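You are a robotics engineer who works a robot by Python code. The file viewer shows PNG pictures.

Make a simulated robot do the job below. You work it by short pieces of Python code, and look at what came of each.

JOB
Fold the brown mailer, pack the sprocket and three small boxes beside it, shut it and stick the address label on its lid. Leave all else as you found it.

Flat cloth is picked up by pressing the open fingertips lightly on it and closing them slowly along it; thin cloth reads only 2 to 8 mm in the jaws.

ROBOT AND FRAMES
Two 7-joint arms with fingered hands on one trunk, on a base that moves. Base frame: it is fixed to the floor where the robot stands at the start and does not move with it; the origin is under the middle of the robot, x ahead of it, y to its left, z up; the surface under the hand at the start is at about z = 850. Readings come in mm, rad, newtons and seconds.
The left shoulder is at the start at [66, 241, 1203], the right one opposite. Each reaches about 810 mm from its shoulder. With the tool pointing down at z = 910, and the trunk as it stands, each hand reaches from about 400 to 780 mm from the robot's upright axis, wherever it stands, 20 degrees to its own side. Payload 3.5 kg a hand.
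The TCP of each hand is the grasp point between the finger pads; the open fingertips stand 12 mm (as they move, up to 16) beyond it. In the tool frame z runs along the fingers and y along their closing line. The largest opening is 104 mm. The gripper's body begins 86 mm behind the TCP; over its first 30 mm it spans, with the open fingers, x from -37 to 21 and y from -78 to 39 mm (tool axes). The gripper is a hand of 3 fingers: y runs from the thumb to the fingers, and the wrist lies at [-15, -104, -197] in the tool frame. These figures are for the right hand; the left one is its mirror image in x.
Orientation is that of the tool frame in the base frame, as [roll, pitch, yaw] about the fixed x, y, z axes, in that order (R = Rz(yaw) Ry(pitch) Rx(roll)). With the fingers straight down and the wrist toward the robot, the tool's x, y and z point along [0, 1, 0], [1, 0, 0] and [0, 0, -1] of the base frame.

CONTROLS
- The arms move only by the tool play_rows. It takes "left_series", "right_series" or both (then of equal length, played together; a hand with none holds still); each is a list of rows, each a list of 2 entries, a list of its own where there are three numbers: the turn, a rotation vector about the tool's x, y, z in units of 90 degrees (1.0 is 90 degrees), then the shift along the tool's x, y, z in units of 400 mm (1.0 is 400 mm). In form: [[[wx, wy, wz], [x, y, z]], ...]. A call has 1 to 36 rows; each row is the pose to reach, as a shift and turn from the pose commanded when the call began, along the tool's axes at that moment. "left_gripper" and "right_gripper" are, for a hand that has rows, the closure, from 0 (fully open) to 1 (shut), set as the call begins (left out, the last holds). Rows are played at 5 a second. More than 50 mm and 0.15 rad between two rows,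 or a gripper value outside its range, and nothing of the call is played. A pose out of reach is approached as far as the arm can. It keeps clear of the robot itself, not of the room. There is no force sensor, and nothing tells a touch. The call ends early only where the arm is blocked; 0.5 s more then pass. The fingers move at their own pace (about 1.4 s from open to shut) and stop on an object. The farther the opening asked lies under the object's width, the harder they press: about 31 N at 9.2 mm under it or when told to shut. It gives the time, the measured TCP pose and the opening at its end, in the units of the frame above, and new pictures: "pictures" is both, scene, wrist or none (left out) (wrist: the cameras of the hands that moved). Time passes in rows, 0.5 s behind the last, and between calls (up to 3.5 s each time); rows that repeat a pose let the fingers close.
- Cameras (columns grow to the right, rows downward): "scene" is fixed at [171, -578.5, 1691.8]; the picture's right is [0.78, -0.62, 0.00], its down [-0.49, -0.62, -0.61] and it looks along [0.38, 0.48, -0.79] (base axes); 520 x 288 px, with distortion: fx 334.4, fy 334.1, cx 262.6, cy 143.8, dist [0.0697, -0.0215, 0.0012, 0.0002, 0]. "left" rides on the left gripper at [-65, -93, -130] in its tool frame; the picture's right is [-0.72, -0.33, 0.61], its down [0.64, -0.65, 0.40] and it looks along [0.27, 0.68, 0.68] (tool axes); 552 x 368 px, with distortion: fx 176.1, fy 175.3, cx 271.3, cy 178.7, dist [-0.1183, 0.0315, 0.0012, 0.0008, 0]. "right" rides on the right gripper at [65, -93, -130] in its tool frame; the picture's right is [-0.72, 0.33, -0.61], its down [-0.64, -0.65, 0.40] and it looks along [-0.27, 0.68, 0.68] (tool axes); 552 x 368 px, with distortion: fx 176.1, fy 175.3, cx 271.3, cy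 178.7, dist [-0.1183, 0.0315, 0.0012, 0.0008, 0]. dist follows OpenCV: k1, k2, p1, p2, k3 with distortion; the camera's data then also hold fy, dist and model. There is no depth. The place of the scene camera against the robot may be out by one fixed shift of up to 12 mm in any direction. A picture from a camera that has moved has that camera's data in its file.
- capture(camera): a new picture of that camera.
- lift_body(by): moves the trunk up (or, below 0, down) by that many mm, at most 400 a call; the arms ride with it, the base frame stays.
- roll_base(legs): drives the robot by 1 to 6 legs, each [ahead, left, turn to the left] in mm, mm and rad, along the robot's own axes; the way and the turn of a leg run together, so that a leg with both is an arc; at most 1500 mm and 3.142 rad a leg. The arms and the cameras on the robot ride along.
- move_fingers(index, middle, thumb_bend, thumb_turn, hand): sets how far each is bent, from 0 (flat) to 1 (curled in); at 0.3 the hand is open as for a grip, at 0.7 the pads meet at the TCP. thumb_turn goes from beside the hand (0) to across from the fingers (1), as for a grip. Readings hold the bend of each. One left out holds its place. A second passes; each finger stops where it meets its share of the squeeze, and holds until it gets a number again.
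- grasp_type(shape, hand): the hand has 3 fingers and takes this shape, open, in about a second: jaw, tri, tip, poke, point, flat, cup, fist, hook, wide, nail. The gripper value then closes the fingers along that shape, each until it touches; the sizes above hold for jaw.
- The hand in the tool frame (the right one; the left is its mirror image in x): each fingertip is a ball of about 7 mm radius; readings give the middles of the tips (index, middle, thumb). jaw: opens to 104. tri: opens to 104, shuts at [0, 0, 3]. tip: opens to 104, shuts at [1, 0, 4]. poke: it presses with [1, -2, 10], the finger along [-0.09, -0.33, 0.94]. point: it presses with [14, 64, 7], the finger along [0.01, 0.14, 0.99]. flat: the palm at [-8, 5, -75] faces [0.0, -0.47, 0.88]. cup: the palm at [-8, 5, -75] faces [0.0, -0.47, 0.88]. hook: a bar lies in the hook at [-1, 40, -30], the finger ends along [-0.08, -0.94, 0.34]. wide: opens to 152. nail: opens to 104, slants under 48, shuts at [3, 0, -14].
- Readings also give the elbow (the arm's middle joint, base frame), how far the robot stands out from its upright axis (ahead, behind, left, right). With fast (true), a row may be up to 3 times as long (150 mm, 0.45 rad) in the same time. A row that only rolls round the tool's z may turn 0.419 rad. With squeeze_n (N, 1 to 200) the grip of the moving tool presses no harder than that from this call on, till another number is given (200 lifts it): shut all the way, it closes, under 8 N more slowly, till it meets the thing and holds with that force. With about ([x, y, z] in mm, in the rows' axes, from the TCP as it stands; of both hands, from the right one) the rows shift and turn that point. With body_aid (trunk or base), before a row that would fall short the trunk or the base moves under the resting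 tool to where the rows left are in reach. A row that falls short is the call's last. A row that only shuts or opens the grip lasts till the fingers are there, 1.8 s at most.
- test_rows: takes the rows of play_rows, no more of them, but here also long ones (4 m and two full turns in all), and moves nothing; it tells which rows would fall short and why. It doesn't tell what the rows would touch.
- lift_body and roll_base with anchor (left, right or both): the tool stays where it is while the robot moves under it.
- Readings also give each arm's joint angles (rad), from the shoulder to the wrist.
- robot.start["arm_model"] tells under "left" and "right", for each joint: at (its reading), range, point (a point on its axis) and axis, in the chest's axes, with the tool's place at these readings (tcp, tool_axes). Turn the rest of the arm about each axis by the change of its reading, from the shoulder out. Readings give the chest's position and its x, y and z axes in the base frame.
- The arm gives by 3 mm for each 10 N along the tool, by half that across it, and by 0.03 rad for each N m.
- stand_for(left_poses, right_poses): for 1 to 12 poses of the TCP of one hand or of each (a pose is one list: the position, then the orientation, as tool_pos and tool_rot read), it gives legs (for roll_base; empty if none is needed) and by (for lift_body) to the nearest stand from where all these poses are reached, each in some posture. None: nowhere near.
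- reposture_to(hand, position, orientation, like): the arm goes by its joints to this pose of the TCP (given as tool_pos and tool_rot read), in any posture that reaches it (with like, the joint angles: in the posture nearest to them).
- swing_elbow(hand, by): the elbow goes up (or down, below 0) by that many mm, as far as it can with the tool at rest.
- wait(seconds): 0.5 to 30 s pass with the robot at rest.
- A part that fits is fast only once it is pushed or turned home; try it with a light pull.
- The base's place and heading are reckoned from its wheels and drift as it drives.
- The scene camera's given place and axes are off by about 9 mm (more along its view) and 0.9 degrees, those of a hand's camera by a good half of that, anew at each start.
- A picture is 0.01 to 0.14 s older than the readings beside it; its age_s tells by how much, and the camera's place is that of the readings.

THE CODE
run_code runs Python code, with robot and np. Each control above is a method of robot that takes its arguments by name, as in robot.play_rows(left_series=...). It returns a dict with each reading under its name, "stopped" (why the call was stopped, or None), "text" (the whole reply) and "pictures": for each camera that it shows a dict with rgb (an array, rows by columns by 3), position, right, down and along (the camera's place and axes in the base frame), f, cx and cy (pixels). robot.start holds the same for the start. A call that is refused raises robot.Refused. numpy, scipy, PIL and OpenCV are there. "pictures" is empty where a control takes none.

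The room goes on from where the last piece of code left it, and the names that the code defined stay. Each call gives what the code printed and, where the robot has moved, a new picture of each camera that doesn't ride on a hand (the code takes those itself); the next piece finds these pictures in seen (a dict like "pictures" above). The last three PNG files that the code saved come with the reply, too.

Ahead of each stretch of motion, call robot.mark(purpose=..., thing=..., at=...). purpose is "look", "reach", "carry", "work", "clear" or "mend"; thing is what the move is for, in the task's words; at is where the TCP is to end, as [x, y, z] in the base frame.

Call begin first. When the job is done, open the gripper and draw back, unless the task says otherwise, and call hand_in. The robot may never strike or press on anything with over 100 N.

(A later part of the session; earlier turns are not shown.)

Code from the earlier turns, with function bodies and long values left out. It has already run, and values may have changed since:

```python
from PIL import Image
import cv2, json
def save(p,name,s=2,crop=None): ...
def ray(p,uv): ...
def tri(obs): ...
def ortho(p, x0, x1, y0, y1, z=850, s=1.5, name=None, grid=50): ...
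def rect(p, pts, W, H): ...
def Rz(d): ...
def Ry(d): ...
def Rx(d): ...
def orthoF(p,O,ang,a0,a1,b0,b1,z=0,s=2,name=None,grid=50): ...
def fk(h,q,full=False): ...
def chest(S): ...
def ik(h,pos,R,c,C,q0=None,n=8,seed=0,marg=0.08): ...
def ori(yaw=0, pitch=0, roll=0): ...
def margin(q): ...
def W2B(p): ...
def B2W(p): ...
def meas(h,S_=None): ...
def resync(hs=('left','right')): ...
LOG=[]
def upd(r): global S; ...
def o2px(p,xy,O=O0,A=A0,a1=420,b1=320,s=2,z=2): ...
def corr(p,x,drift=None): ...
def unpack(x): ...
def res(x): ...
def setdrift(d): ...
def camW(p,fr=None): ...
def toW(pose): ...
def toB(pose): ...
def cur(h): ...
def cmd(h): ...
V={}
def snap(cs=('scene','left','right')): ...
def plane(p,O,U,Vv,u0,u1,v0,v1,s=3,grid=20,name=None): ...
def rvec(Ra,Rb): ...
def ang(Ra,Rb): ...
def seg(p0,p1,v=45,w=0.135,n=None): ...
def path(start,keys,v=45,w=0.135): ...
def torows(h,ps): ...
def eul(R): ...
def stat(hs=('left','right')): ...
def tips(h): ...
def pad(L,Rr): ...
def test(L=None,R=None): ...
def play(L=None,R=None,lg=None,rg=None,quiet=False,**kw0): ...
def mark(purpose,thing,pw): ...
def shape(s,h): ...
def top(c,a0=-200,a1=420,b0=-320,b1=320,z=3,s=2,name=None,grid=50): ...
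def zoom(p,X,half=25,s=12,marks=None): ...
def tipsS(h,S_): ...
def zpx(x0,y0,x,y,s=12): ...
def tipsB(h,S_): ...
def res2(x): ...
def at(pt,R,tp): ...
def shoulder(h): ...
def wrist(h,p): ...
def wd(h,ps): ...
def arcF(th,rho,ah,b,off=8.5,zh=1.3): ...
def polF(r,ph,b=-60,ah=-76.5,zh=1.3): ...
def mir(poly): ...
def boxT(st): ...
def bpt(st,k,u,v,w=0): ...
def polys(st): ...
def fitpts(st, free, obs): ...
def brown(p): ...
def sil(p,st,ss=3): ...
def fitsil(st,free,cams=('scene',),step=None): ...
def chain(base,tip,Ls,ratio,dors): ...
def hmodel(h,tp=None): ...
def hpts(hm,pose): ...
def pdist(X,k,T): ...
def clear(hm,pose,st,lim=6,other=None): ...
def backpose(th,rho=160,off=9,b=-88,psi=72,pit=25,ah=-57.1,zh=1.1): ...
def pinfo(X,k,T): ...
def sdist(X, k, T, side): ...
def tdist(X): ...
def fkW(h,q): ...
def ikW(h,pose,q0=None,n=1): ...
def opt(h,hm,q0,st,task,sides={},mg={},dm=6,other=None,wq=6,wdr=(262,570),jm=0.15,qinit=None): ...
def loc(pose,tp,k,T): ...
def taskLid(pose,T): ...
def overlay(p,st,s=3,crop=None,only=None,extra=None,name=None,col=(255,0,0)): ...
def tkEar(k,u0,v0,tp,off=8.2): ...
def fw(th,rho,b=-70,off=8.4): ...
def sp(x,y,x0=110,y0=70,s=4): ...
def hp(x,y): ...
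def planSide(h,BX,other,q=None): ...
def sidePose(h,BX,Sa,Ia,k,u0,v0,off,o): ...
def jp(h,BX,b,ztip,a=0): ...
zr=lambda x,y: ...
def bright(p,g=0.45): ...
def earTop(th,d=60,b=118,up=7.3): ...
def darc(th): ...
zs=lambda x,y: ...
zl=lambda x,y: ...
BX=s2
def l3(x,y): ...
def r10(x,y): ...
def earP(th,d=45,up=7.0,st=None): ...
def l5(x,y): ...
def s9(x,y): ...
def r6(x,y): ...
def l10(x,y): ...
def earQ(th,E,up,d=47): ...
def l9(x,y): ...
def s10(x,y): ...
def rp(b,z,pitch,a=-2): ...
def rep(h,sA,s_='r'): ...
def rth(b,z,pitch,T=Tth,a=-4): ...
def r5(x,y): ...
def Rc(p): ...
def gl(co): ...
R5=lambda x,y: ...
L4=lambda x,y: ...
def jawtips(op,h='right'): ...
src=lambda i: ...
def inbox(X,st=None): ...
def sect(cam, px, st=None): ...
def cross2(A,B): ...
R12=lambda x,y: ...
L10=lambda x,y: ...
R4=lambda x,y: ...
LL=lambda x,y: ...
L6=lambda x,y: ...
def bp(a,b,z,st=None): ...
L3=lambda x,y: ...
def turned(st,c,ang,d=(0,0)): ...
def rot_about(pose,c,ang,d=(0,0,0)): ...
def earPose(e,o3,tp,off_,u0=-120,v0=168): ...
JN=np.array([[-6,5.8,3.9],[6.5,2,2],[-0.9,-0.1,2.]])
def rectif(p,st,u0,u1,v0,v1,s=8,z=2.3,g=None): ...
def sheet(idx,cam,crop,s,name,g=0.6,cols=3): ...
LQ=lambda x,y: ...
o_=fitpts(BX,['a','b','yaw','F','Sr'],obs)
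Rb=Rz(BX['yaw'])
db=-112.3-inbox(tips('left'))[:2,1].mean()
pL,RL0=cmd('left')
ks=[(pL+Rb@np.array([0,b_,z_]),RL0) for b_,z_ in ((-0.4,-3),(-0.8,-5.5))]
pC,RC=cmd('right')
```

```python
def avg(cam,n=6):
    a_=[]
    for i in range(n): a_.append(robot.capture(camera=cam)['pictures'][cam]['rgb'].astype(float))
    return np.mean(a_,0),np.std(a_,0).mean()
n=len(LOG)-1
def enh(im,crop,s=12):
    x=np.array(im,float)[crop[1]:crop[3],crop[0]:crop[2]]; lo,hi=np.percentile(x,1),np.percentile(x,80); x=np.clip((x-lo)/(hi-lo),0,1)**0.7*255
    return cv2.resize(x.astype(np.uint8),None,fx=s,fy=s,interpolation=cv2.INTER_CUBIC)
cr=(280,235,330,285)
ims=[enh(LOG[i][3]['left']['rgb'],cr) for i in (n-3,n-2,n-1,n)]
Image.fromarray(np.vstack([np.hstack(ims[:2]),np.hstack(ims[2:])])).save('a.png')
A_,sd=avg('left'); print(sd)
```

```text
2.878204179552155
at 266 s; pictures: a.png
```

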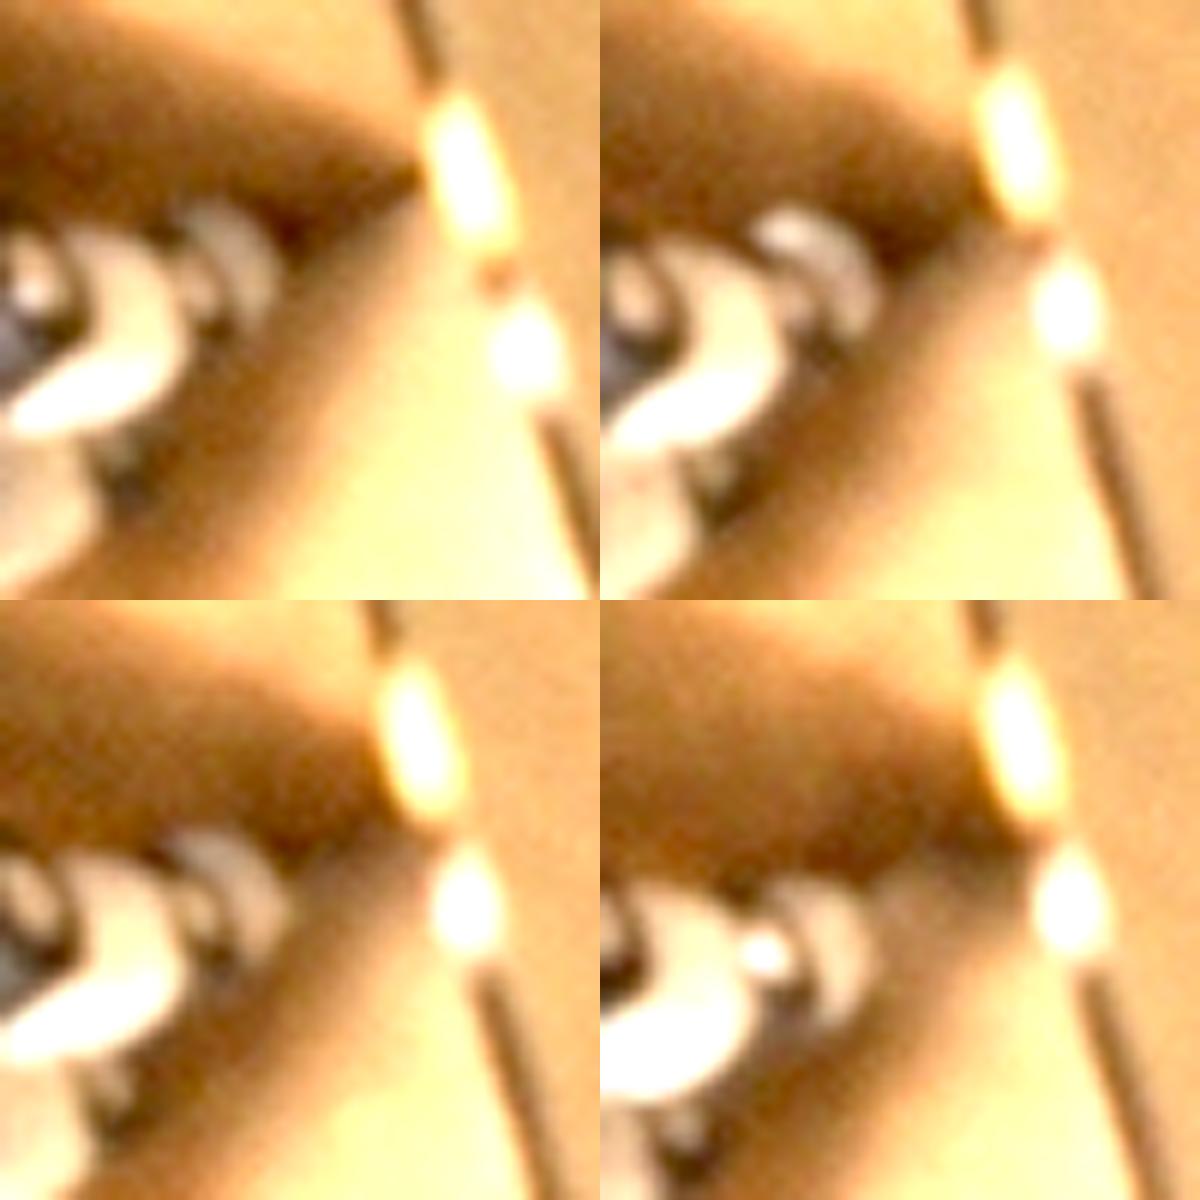

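```python
RQ=lambda x,y:(180+x/5,70+y/5)
obs=[(V['right'],'Sr',-77.5,-118,RQ(108,532)),(V['right'],'Sr',77.5,-118,RQ(637,937)),(V['right'],'Sr',-77.5,-197,RQ(279,290)),(V['right'],'Sr',77.5,-197,RQ(958,912)),
(V['right'],'F',-154.6,-115.8,RQ(277,258)),(V['left'],'F',-154.6,-115.8,(235+505/8,180+80/8)),(V['left'],'base',-76.5,-118,(235+850/8,180+350/8))]
o_=fitpts(BX,['a','b','yaw','F','Sr'],obs)
print(inbox(tips('left'),o_).round(1),inbox(bpt(o_,'Sr',0,-197),o_))
overlay(V['scene'],o_,6,(120,50,260,220),name='a.png'); overlay(bright(V['right'],0.6),o_,s=4,crop=(130,30,420,300),name='b.png');
```

```text
{'a': -103.3, 'b': 24.5, 'yaw': 10.1, 'F': 86.1, 'Sr': 87.4} res [-2.2  0.2 -0.4  0.5  0.4  0.9 -1.  -0.4 -0.8 -0.3 -0.1  1.9 -0.   1.8]
[[ -60.1 -107.3   85.5]
 [ -45.7 -110.5   88.4]
 [ -54.1 -112.1   91.5]] [  -0.         -121.58367606   80.01867501]
at 266 s; pictures: a.png, b.png
```

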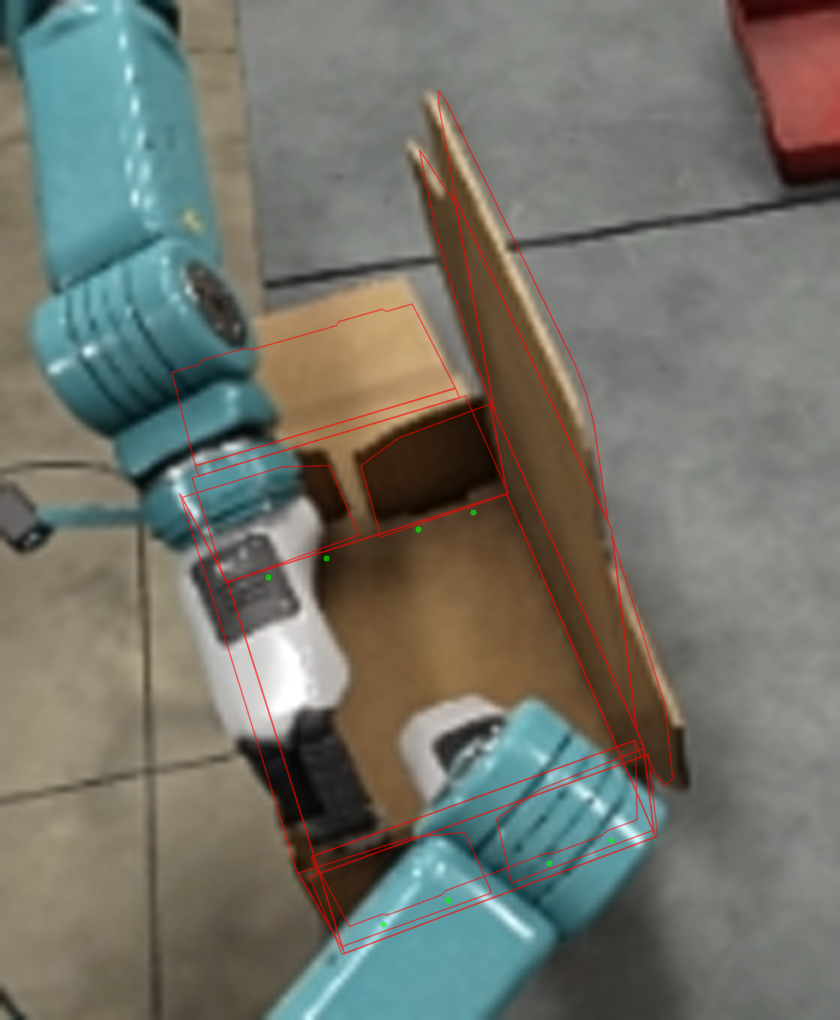

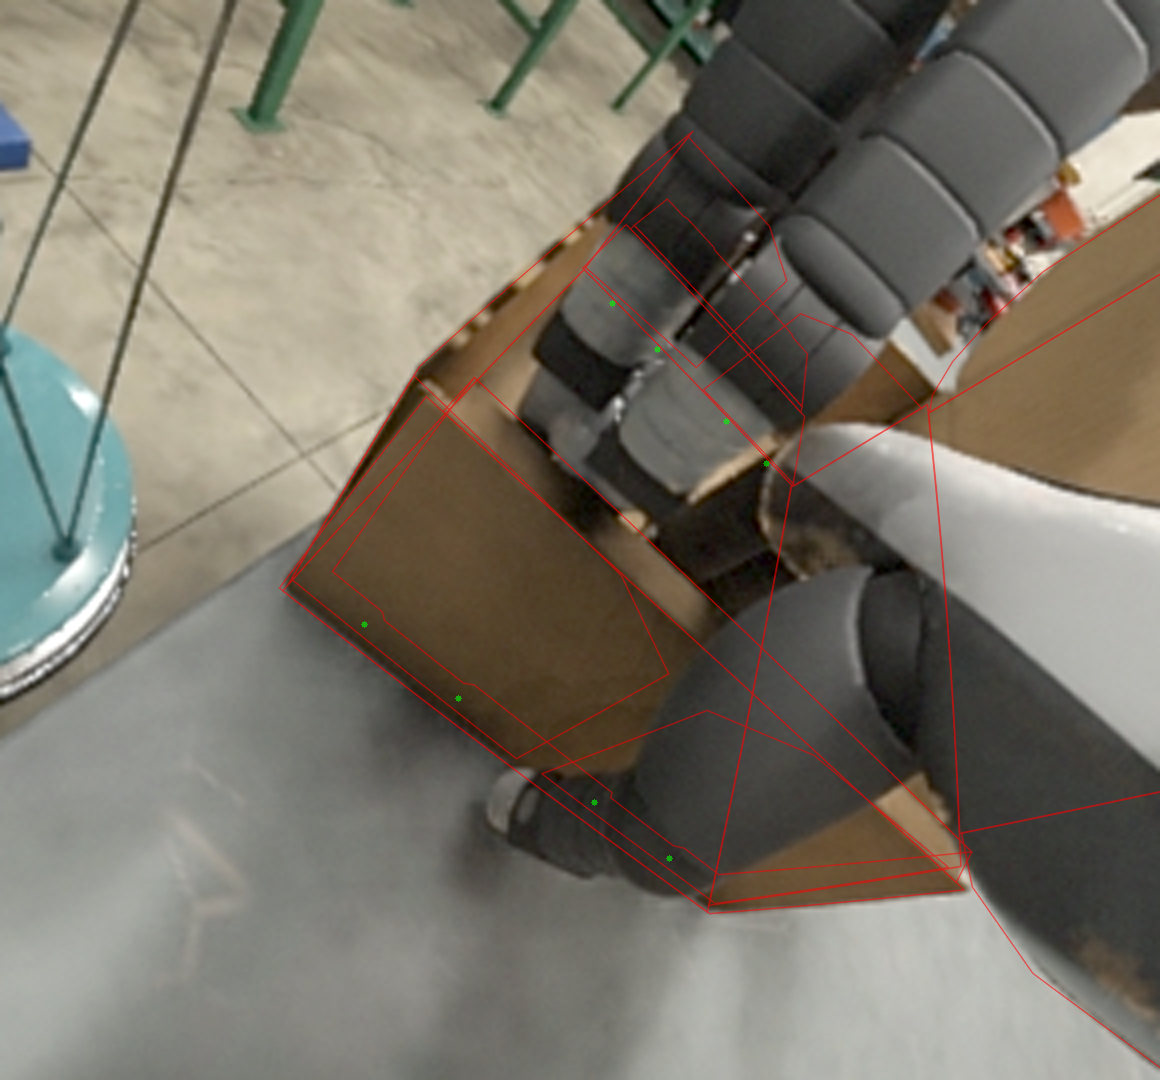

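```python
BX.update(o_); Rb=Rz(BX['yaw']); pC,RC=cmd('right'); othL=(hmodel('left'),cur('left'))
DR=np.array([-1.5,-2.5,-5.0])
JNr=JN*[-1,1,1]; hRc=hmodel('right',JNr); midR=JNr.mean(0)
Rq=Rb@ori(90,0,0); sq=at(bp(18,-114.8,90),Rq,midR)
R1=path((pC,RC),[(pC+Rb@np.array([12,1,32]),RC,35),(sq[0]-DR+Rb@np.array([0,-3,16]),Rq,35)])
R2=[(sq[0]-DR+Rb@np.array([0,-1,14]),Rq),(sq[0]-DR+[0,0,11],Rq),(sq[0]-DR+[0,0,8],Rq)]
hr=hmodel('right')
print([clear(hr,(p_[0]+DR,p_[1]),BX,lim=5,other=othL) for p_ in R1],[clear(hRc,(p_[0]+DR,p_[1]),BX,lim=5,other=othL) for p_ in R2],wd('right',R1))
test(R=R1+R2)
mark('reach','mailer: press the right fold down',sq[0])
play(R=R1)
snap(['left']); save(bright(V['left'],0.5),'c.png',s=8,crop=(235,180,365,330))
```

```text
[{}, {}, {}] [{}, {}, {}] [475, 475, 478]
6 rows: every row is in reach
right fingertips at the last pose, as now bent (base frame): [[352.0, -98.0, 946.0], [369.0, -102.0, 945.0], [349.0, -138.0, 948.0]]
right at [-61.6 -87.9 106.9] [100.1  -1.5   0.5] dev [ 1.3  0.4 -6.7] 1.6deg open 26.7 q [ 1.18  0.42 -0.86  1.41  1.52 -1.58 -0.95]
   tips [[-71.1, -69.9, 102.8], [-54.7, -66.5, 102.6], [-58.5, -109.2, 104.1]] tool [[6.2, 19.5, 3.6], [-10.6, 20.0, 3.7], [0.7, -21.4, 3.4]]
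at 268 s; pictures: scene, c.png
```

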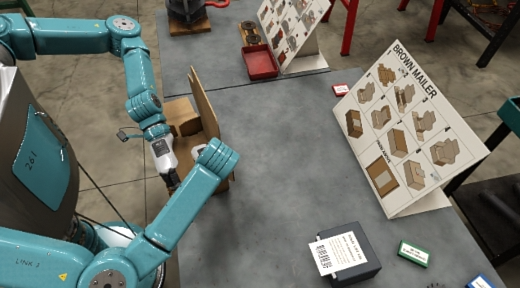

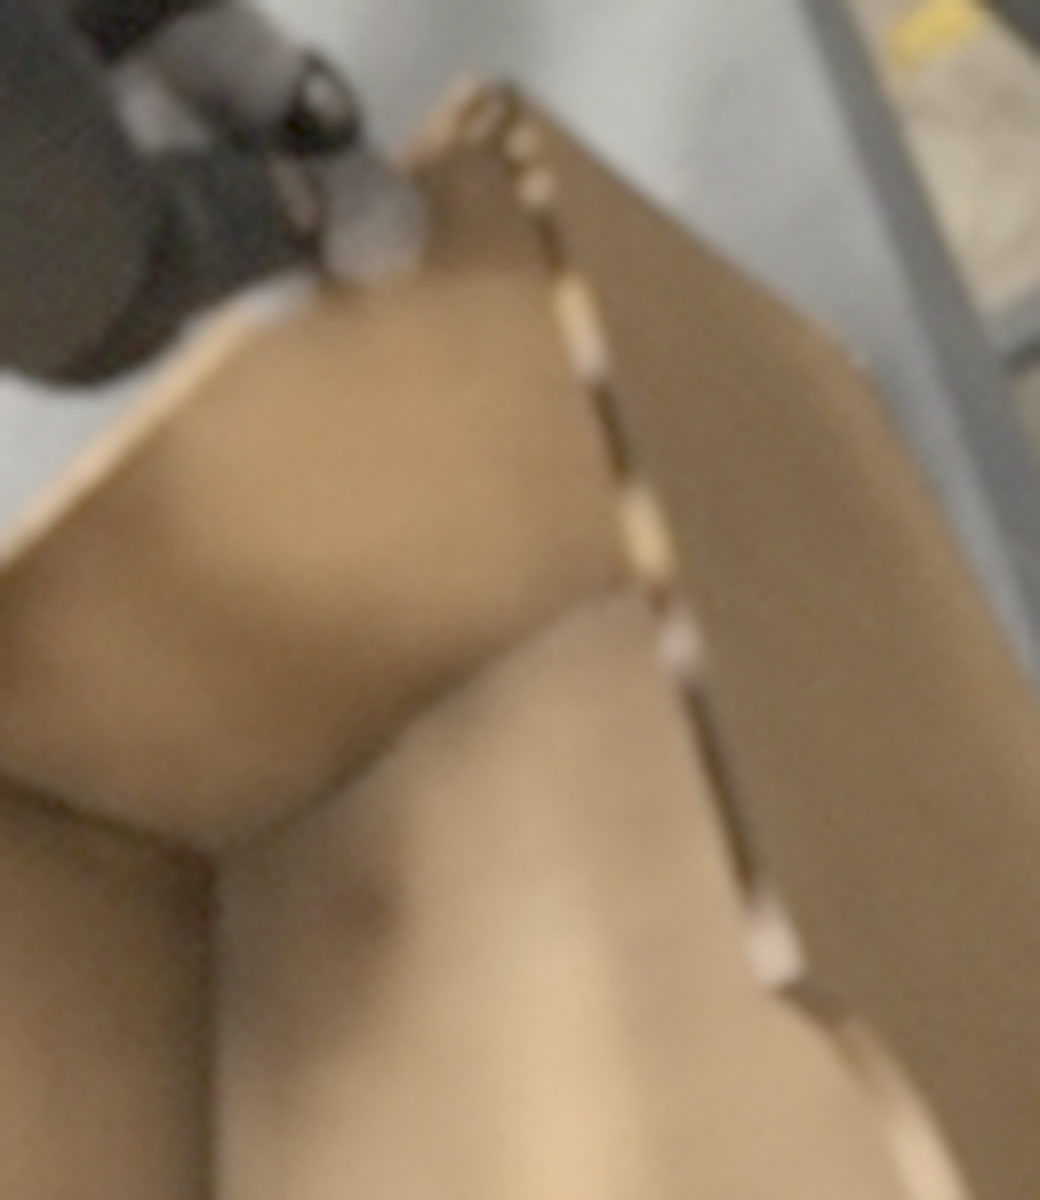

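```python
DR=np.array([0.5,-0.5,-4.0])
R2=[(sq[0]-DR+Rb@np.array([0,-1,15]),Rq),(sq[0]-DR+[0,0,14],Rq),(sq[0]-DR+[0,0,11],Rq),(sq[0]-DR+[0,0,6],Rq)]
play(R=R2,rg=1.0,squeeze_n=35)
snap(); stat(['left']); print(inbox(tips('right')).round(1))
overlay(bright(V['right'],0.6),BX,s=6,crop=(170,100,350,280),name='b.png',extra=tips('right'));
overlay(bright(V['left'],0.55),None,s=6,crop=(185,170,365,330),name='a.png',extra=tips('right'));
```

```text
right at [-65.5 -87.3  95.1] [100.1  -1.5   0.5] dev [-0.1  0.  -7.5] 1.6deg open 0.0 q [ 1.15  0.42 -0.86  1.42  1.51 -1.56 -0.95]
   tips [[-72.8, -86.0, 91.0], [-54.9, -82.1, 90.6], [-64.0, -96.4, 92.2]] tool [[7.0, 2.7, 4.1], [-11.3, 3.4, 4.3], [0.1, -9.1, 3.1]]
left at [-137.4  -90.7   88.3] [-77.   19.7   7.7] dev [ 2.5 -1.  17.2] 1.9deg open 0.0 q [ 1.37  0.42 -1.59  1.91  0.84 -0.58  0.31]
   tips [[-143.9, -91.7, 85.5], [-129.1, -92.3, 88.4], [-137.1, -95.4, 91.5]] tool [[-6.8, -1.1, 1.6], [7.7, 2.9, 2.0], [-0.3, 5.4, -1.5]]
[[  10.6 -114.1   91. ]
 [  28.9 -113.4   90.6]
 [  17.5 -125.9   92.2]]
at 270 s; pictures: scene, b.png, a.png
```

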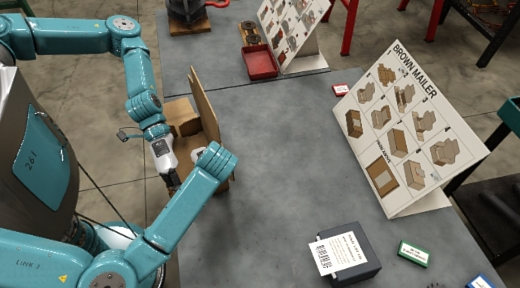

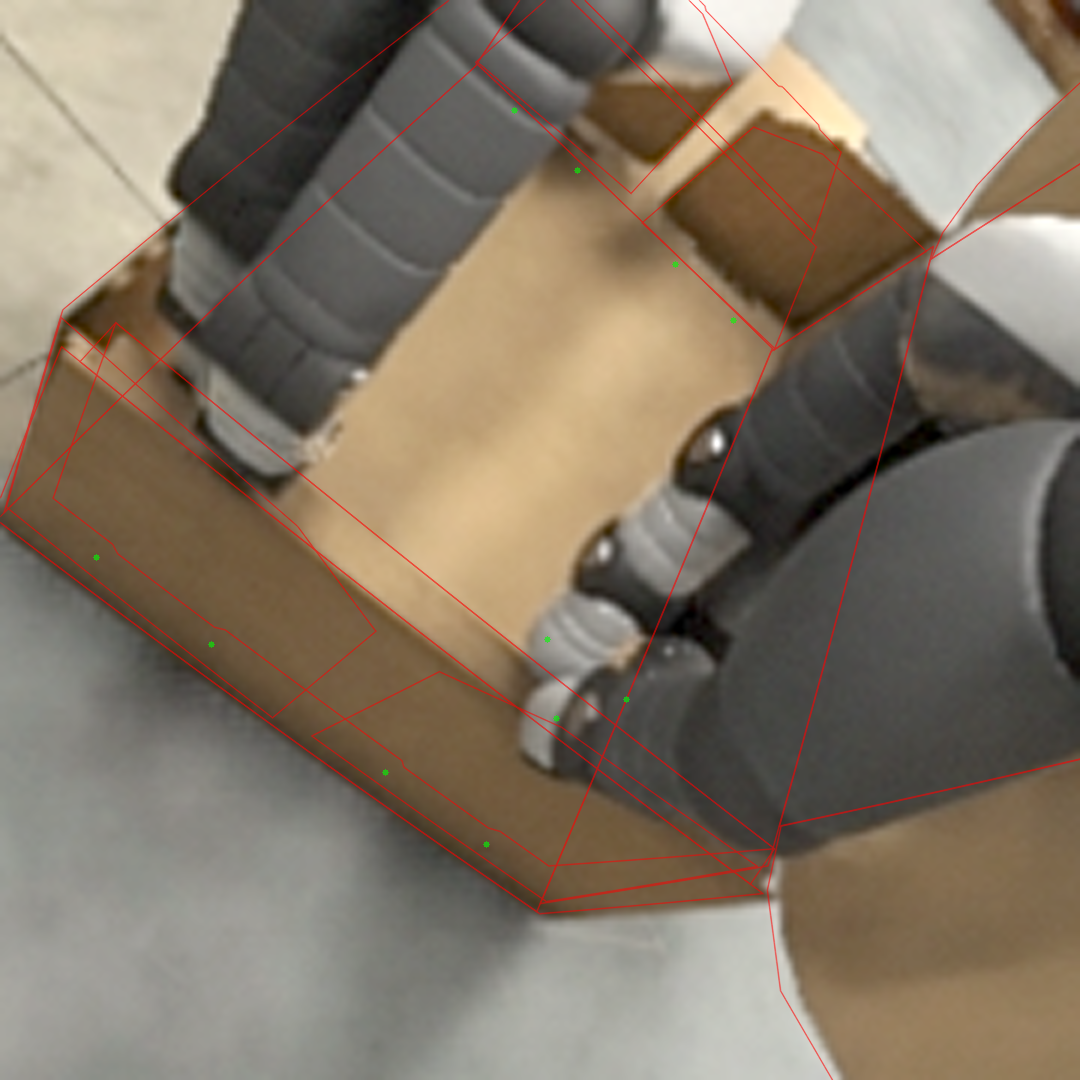

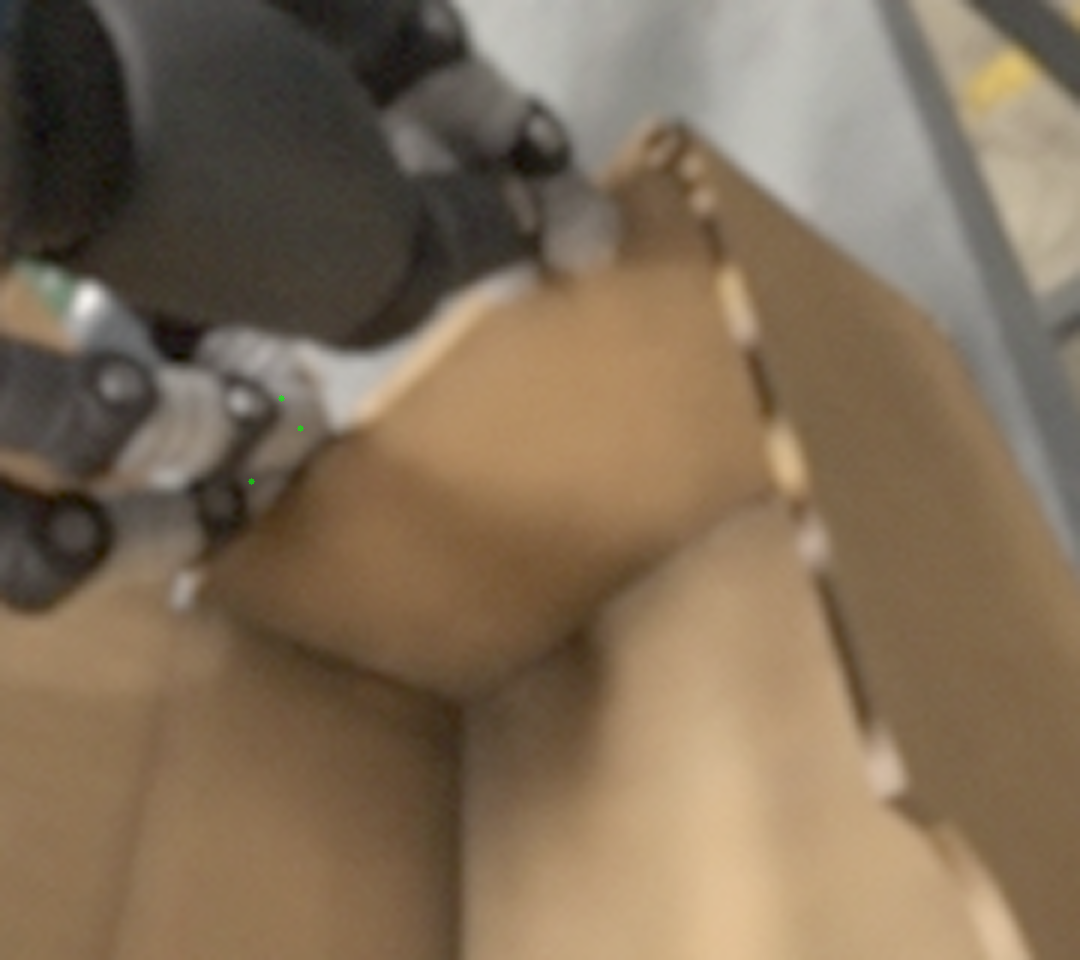

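```python
pC,RC=cmd('right')
ks=[(pC+Rb@np.array([0,b_,z_]),RC) for b_,z_ in ((-0.5,-3),(-0.5,-6),(-0.3,-9),(0,-12),(0.3,-14))]
mark('work','mailer: press the right fold down',ks[-1][0])
play(R=ks)
snap(); stat(['left']); print(inbox(tips('right')).round(1))
overlay(bright(V['right'],0.6),BX,s=6,crop=(170,100,350,280),name='b.png',extra=tips('right'));
overlay(bright(V['left'],0.55),None,s=6,crop=(185,170,365,330),name='a.png',extra=tips('right'));
```

```text
right at [-64.8 -87.4  90.3] [100.1  -1.3   0.2] dev [ 0.6 -0.3  1.7] 1.3deg open 0.0 q [ 1.14  0.42 -0.86  1.42  1.5  -1.55 -0.96]
   tips [[-71.2, -87.5, 87.2], [-55.2, -85.6, 88.3], [-63.3, -88.0, 89.4]] tool [[6.3, 1.0, 3.1], [-9.8, 0.1, 2.0], [-1.3, -0.9, 0.9]]
left at [-137.7  -91.2   86.3] [-77.   19.7   8. ] dev [ 2.3 -1.4 15.2] 2.0deg open 0.0 q [ 1.36  0.42 -1.59  1.91  0.84 -0.58  0.31]
   tips [[-144.1, -92.1, 83.5], [-129.4, -92.7, 86.5], [-137.4, -95.8, 89.5]] tool [[-6.8, -1.1, 1.6], [7.7, 2.9, 2.0], [-0.3, 5.4, -1.5]]
[[  12.  -115.9   87.2]
 [  28.1 -116.8   88.3]
 [  19.6 -117.8   89.4]]
at 271 s; pictures: scene, b.png, a.png
```

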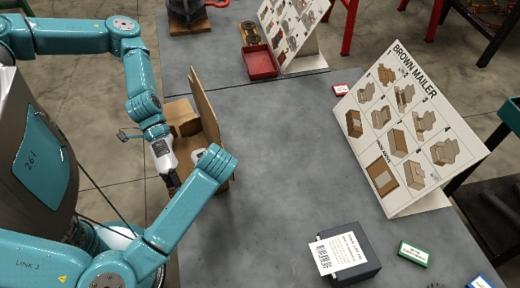

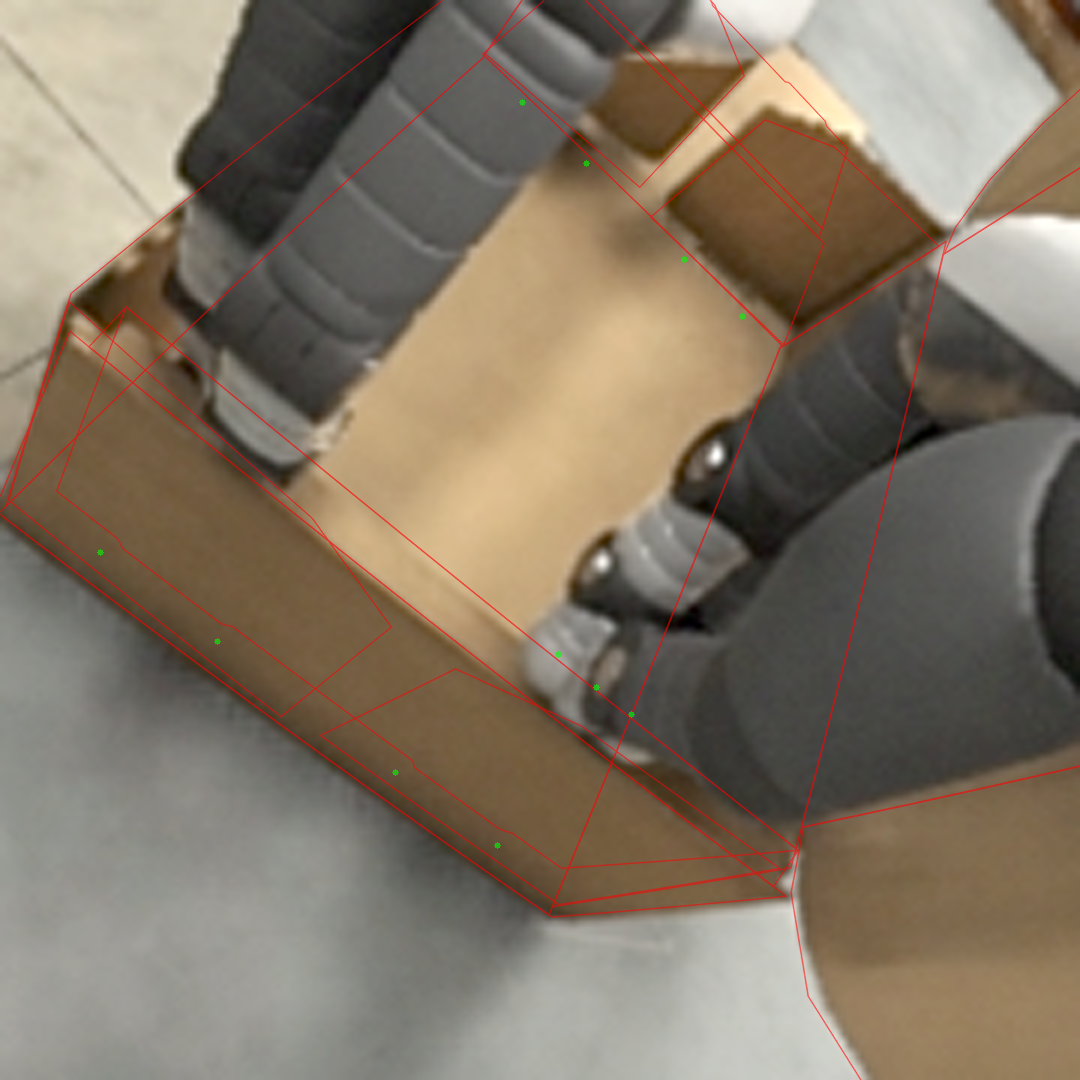

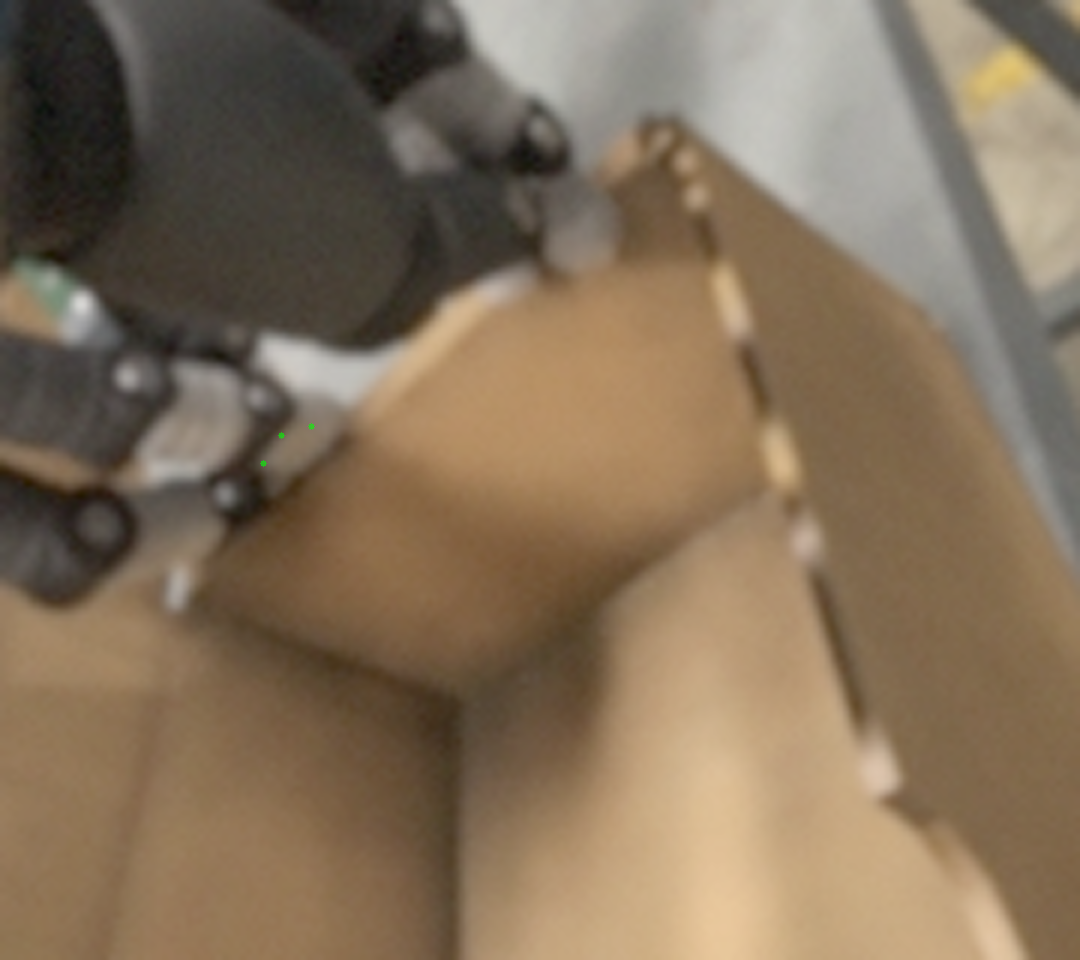

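```python
pC,RC=cmd('right'); pL,RL0=cmd('left')
play(L=[(pL+Rb@np.array([0,0.4,-1.2]),RL0),(pL+Rb@np.array([0,0.8,-2.2]),RL0)],R=[(pC+Rb@np.array([0,0.3,-1.2]),RC),(pC+Rb@np.array([0,0.6,-2.2]),RC)])
snap(); print(inbox(tips('right')).round(1))
overlay(V['scene'],BX,6,(120,50,260,220),name='c.png')
overlay(bright(V['left'],0.55),None,s=6,crop=(185,170,365,330),name='a.png',extra=tips('right'));
```

```text
left at [-140.8  -89.4   84.2] [-77.   19.6   7.9] dev [-0.7 -0.4 15.3] 1.8deg open 0.0 q [ 1.36  0.43 -1.59  1.91  0.83 -0.58  0.31]
   tips [[-147.2, -90.3, 81.4], [-131.5, -91.0, 85.5], [-140.5, -94.0, 87.4]] tool [[-6.8, -1.1, 1.6], [8.8, 3.5, 1.2], [-0.3, 5.4, -1.5]]
right at [-65.8 -86.7  90.5] [100.1  -1.4   0.2] dev [-0.3 -0.2  4.1] 1.4deg open 0.0 q [ 1.14  0.42 -0.86  1.42  1.5  -1.55 -0.96]
   tips [[-72.7, -85.8, 87.3], [-54.8, -86.1, 88.2], [-63.5, -87.4, 89.3]] tool [[6.6, 2.2, 3.2], [-11.0, -1.3, 2.3], [-2.2, -1.1, 1.2]]
[[  10.8 -113.9   87.3]
 [  28.4 -117.4   88.2]
 [  19.6 -117.2   89.3]]
at 272 s; pictures: scene, c.png, a.png
```

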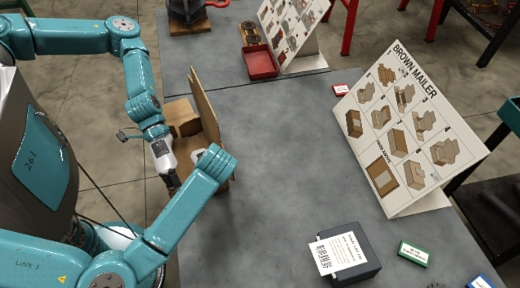

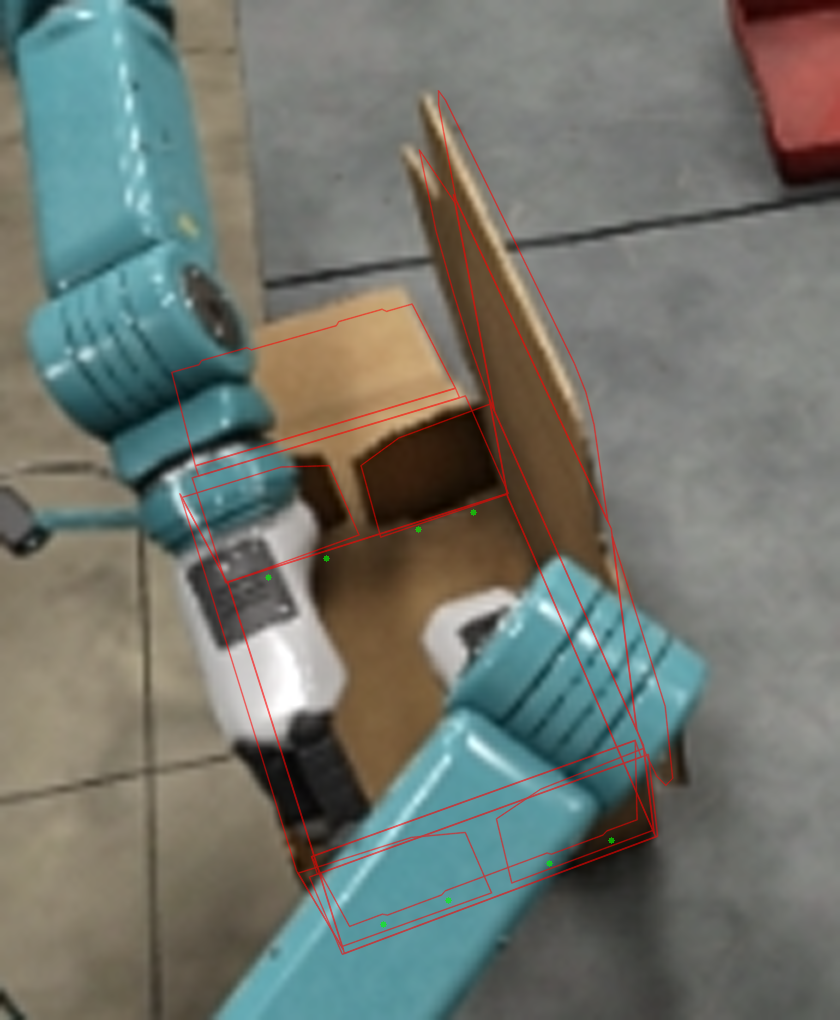

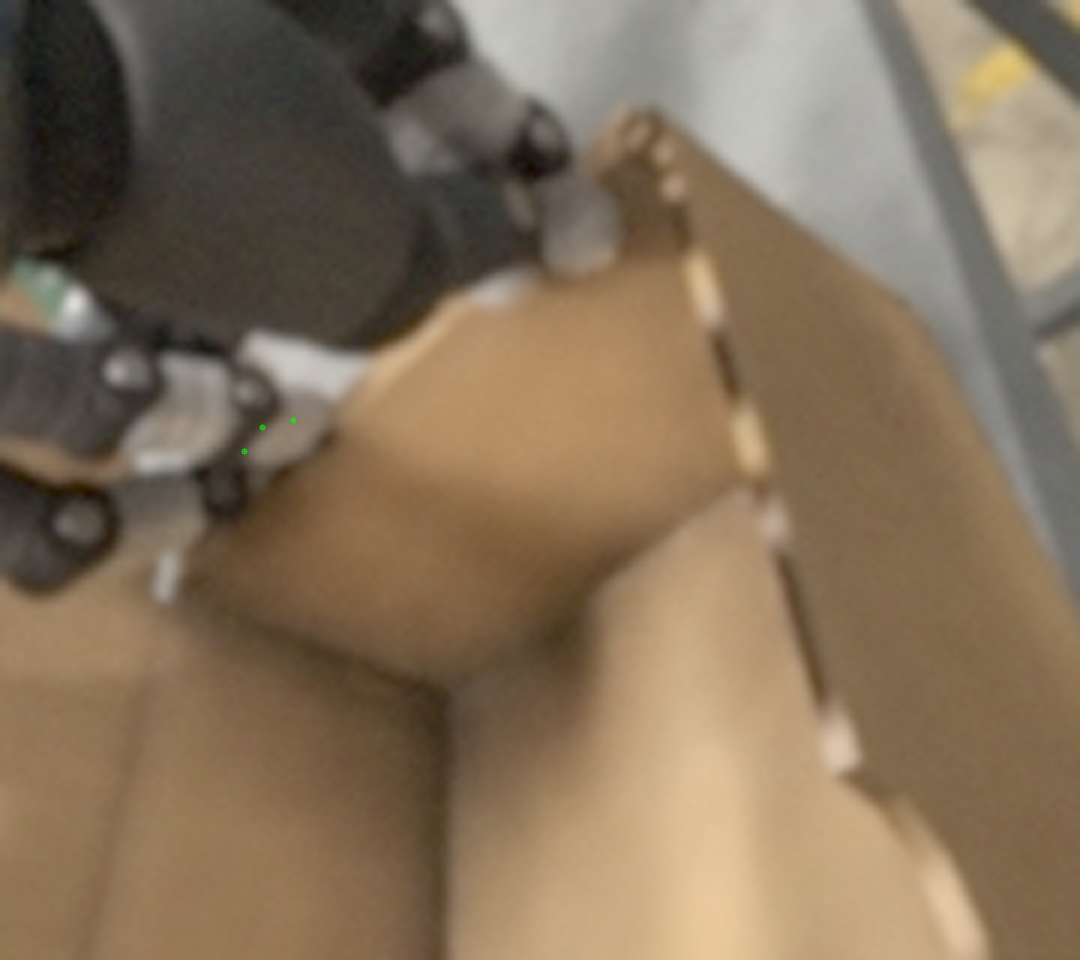

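```python
pC,RC=cmd('right'); pL,RL0=cmd('left')
Lr=[(pL+Rb@np.array([0,b_,z_]),RL0) for b_,z_ in ((0.3,4),(0.6,9),(1,14),(1.5,20),(3,27),(8,35),(16,42))]
Rr=[(pC+Rb@np.array([0,b_,z_]),RC) for b_,z_ in ((0.2,1),(0.5,3),(1,6),(1.2,10),(1.2,14),(1.2,20),(2,30))]
mark('clear','brown mailer right side wall',Lr[-1][0])
play(L=Lr,R=Rr)
snap()
overlay(bright(V['right'],0.6),BX,s=5,crop=(150,100,370,300),name='b.png');
save(bright(V['left'],0.55),'a.png',s=6,crop=(185,170,385,350)); save(V['scene'],'c.png',s=6,crop=(120,50,260,220))
```

```text
left at [-141.2  -71.   116.9] [-77.1  18.6   7.4] dev [1.7 2.2 6. ] 0.7deg open 0.0 q [ 1.45  0.48 -1.59  2.    0.92 -0.62  0.33]
   tips [[-147.2, -72.6, 113.2], [-129.1, -70.5, 116.8], [-138.0, -77.8, 121.4]] tool [[-6.6, -0.7, 2.8], [11.8, 1.6, 2.3], [2.2, 8.3, -1.7]]
right at [-66.9 -84.2 111.4] [100.1  -1.5   0.6] dev [-1.   0.3 -5. ] 1.6deg open 0.0 q [ 1.18  0.42 -0.88  1.44  1.53 -1.56 -0.92]
   tips [[-75.0, -82.1, 106.6], [-59.2, -82.0, 108.5], [-67.1, -83.4, 110.0]] tool [[7.5, 3.6, 4.8], [-8.0, 0.9, 2.8], [0.0, 0.9, 1.4]]
at 275 s; pictures: scene, b.png, a.png, c.png
```

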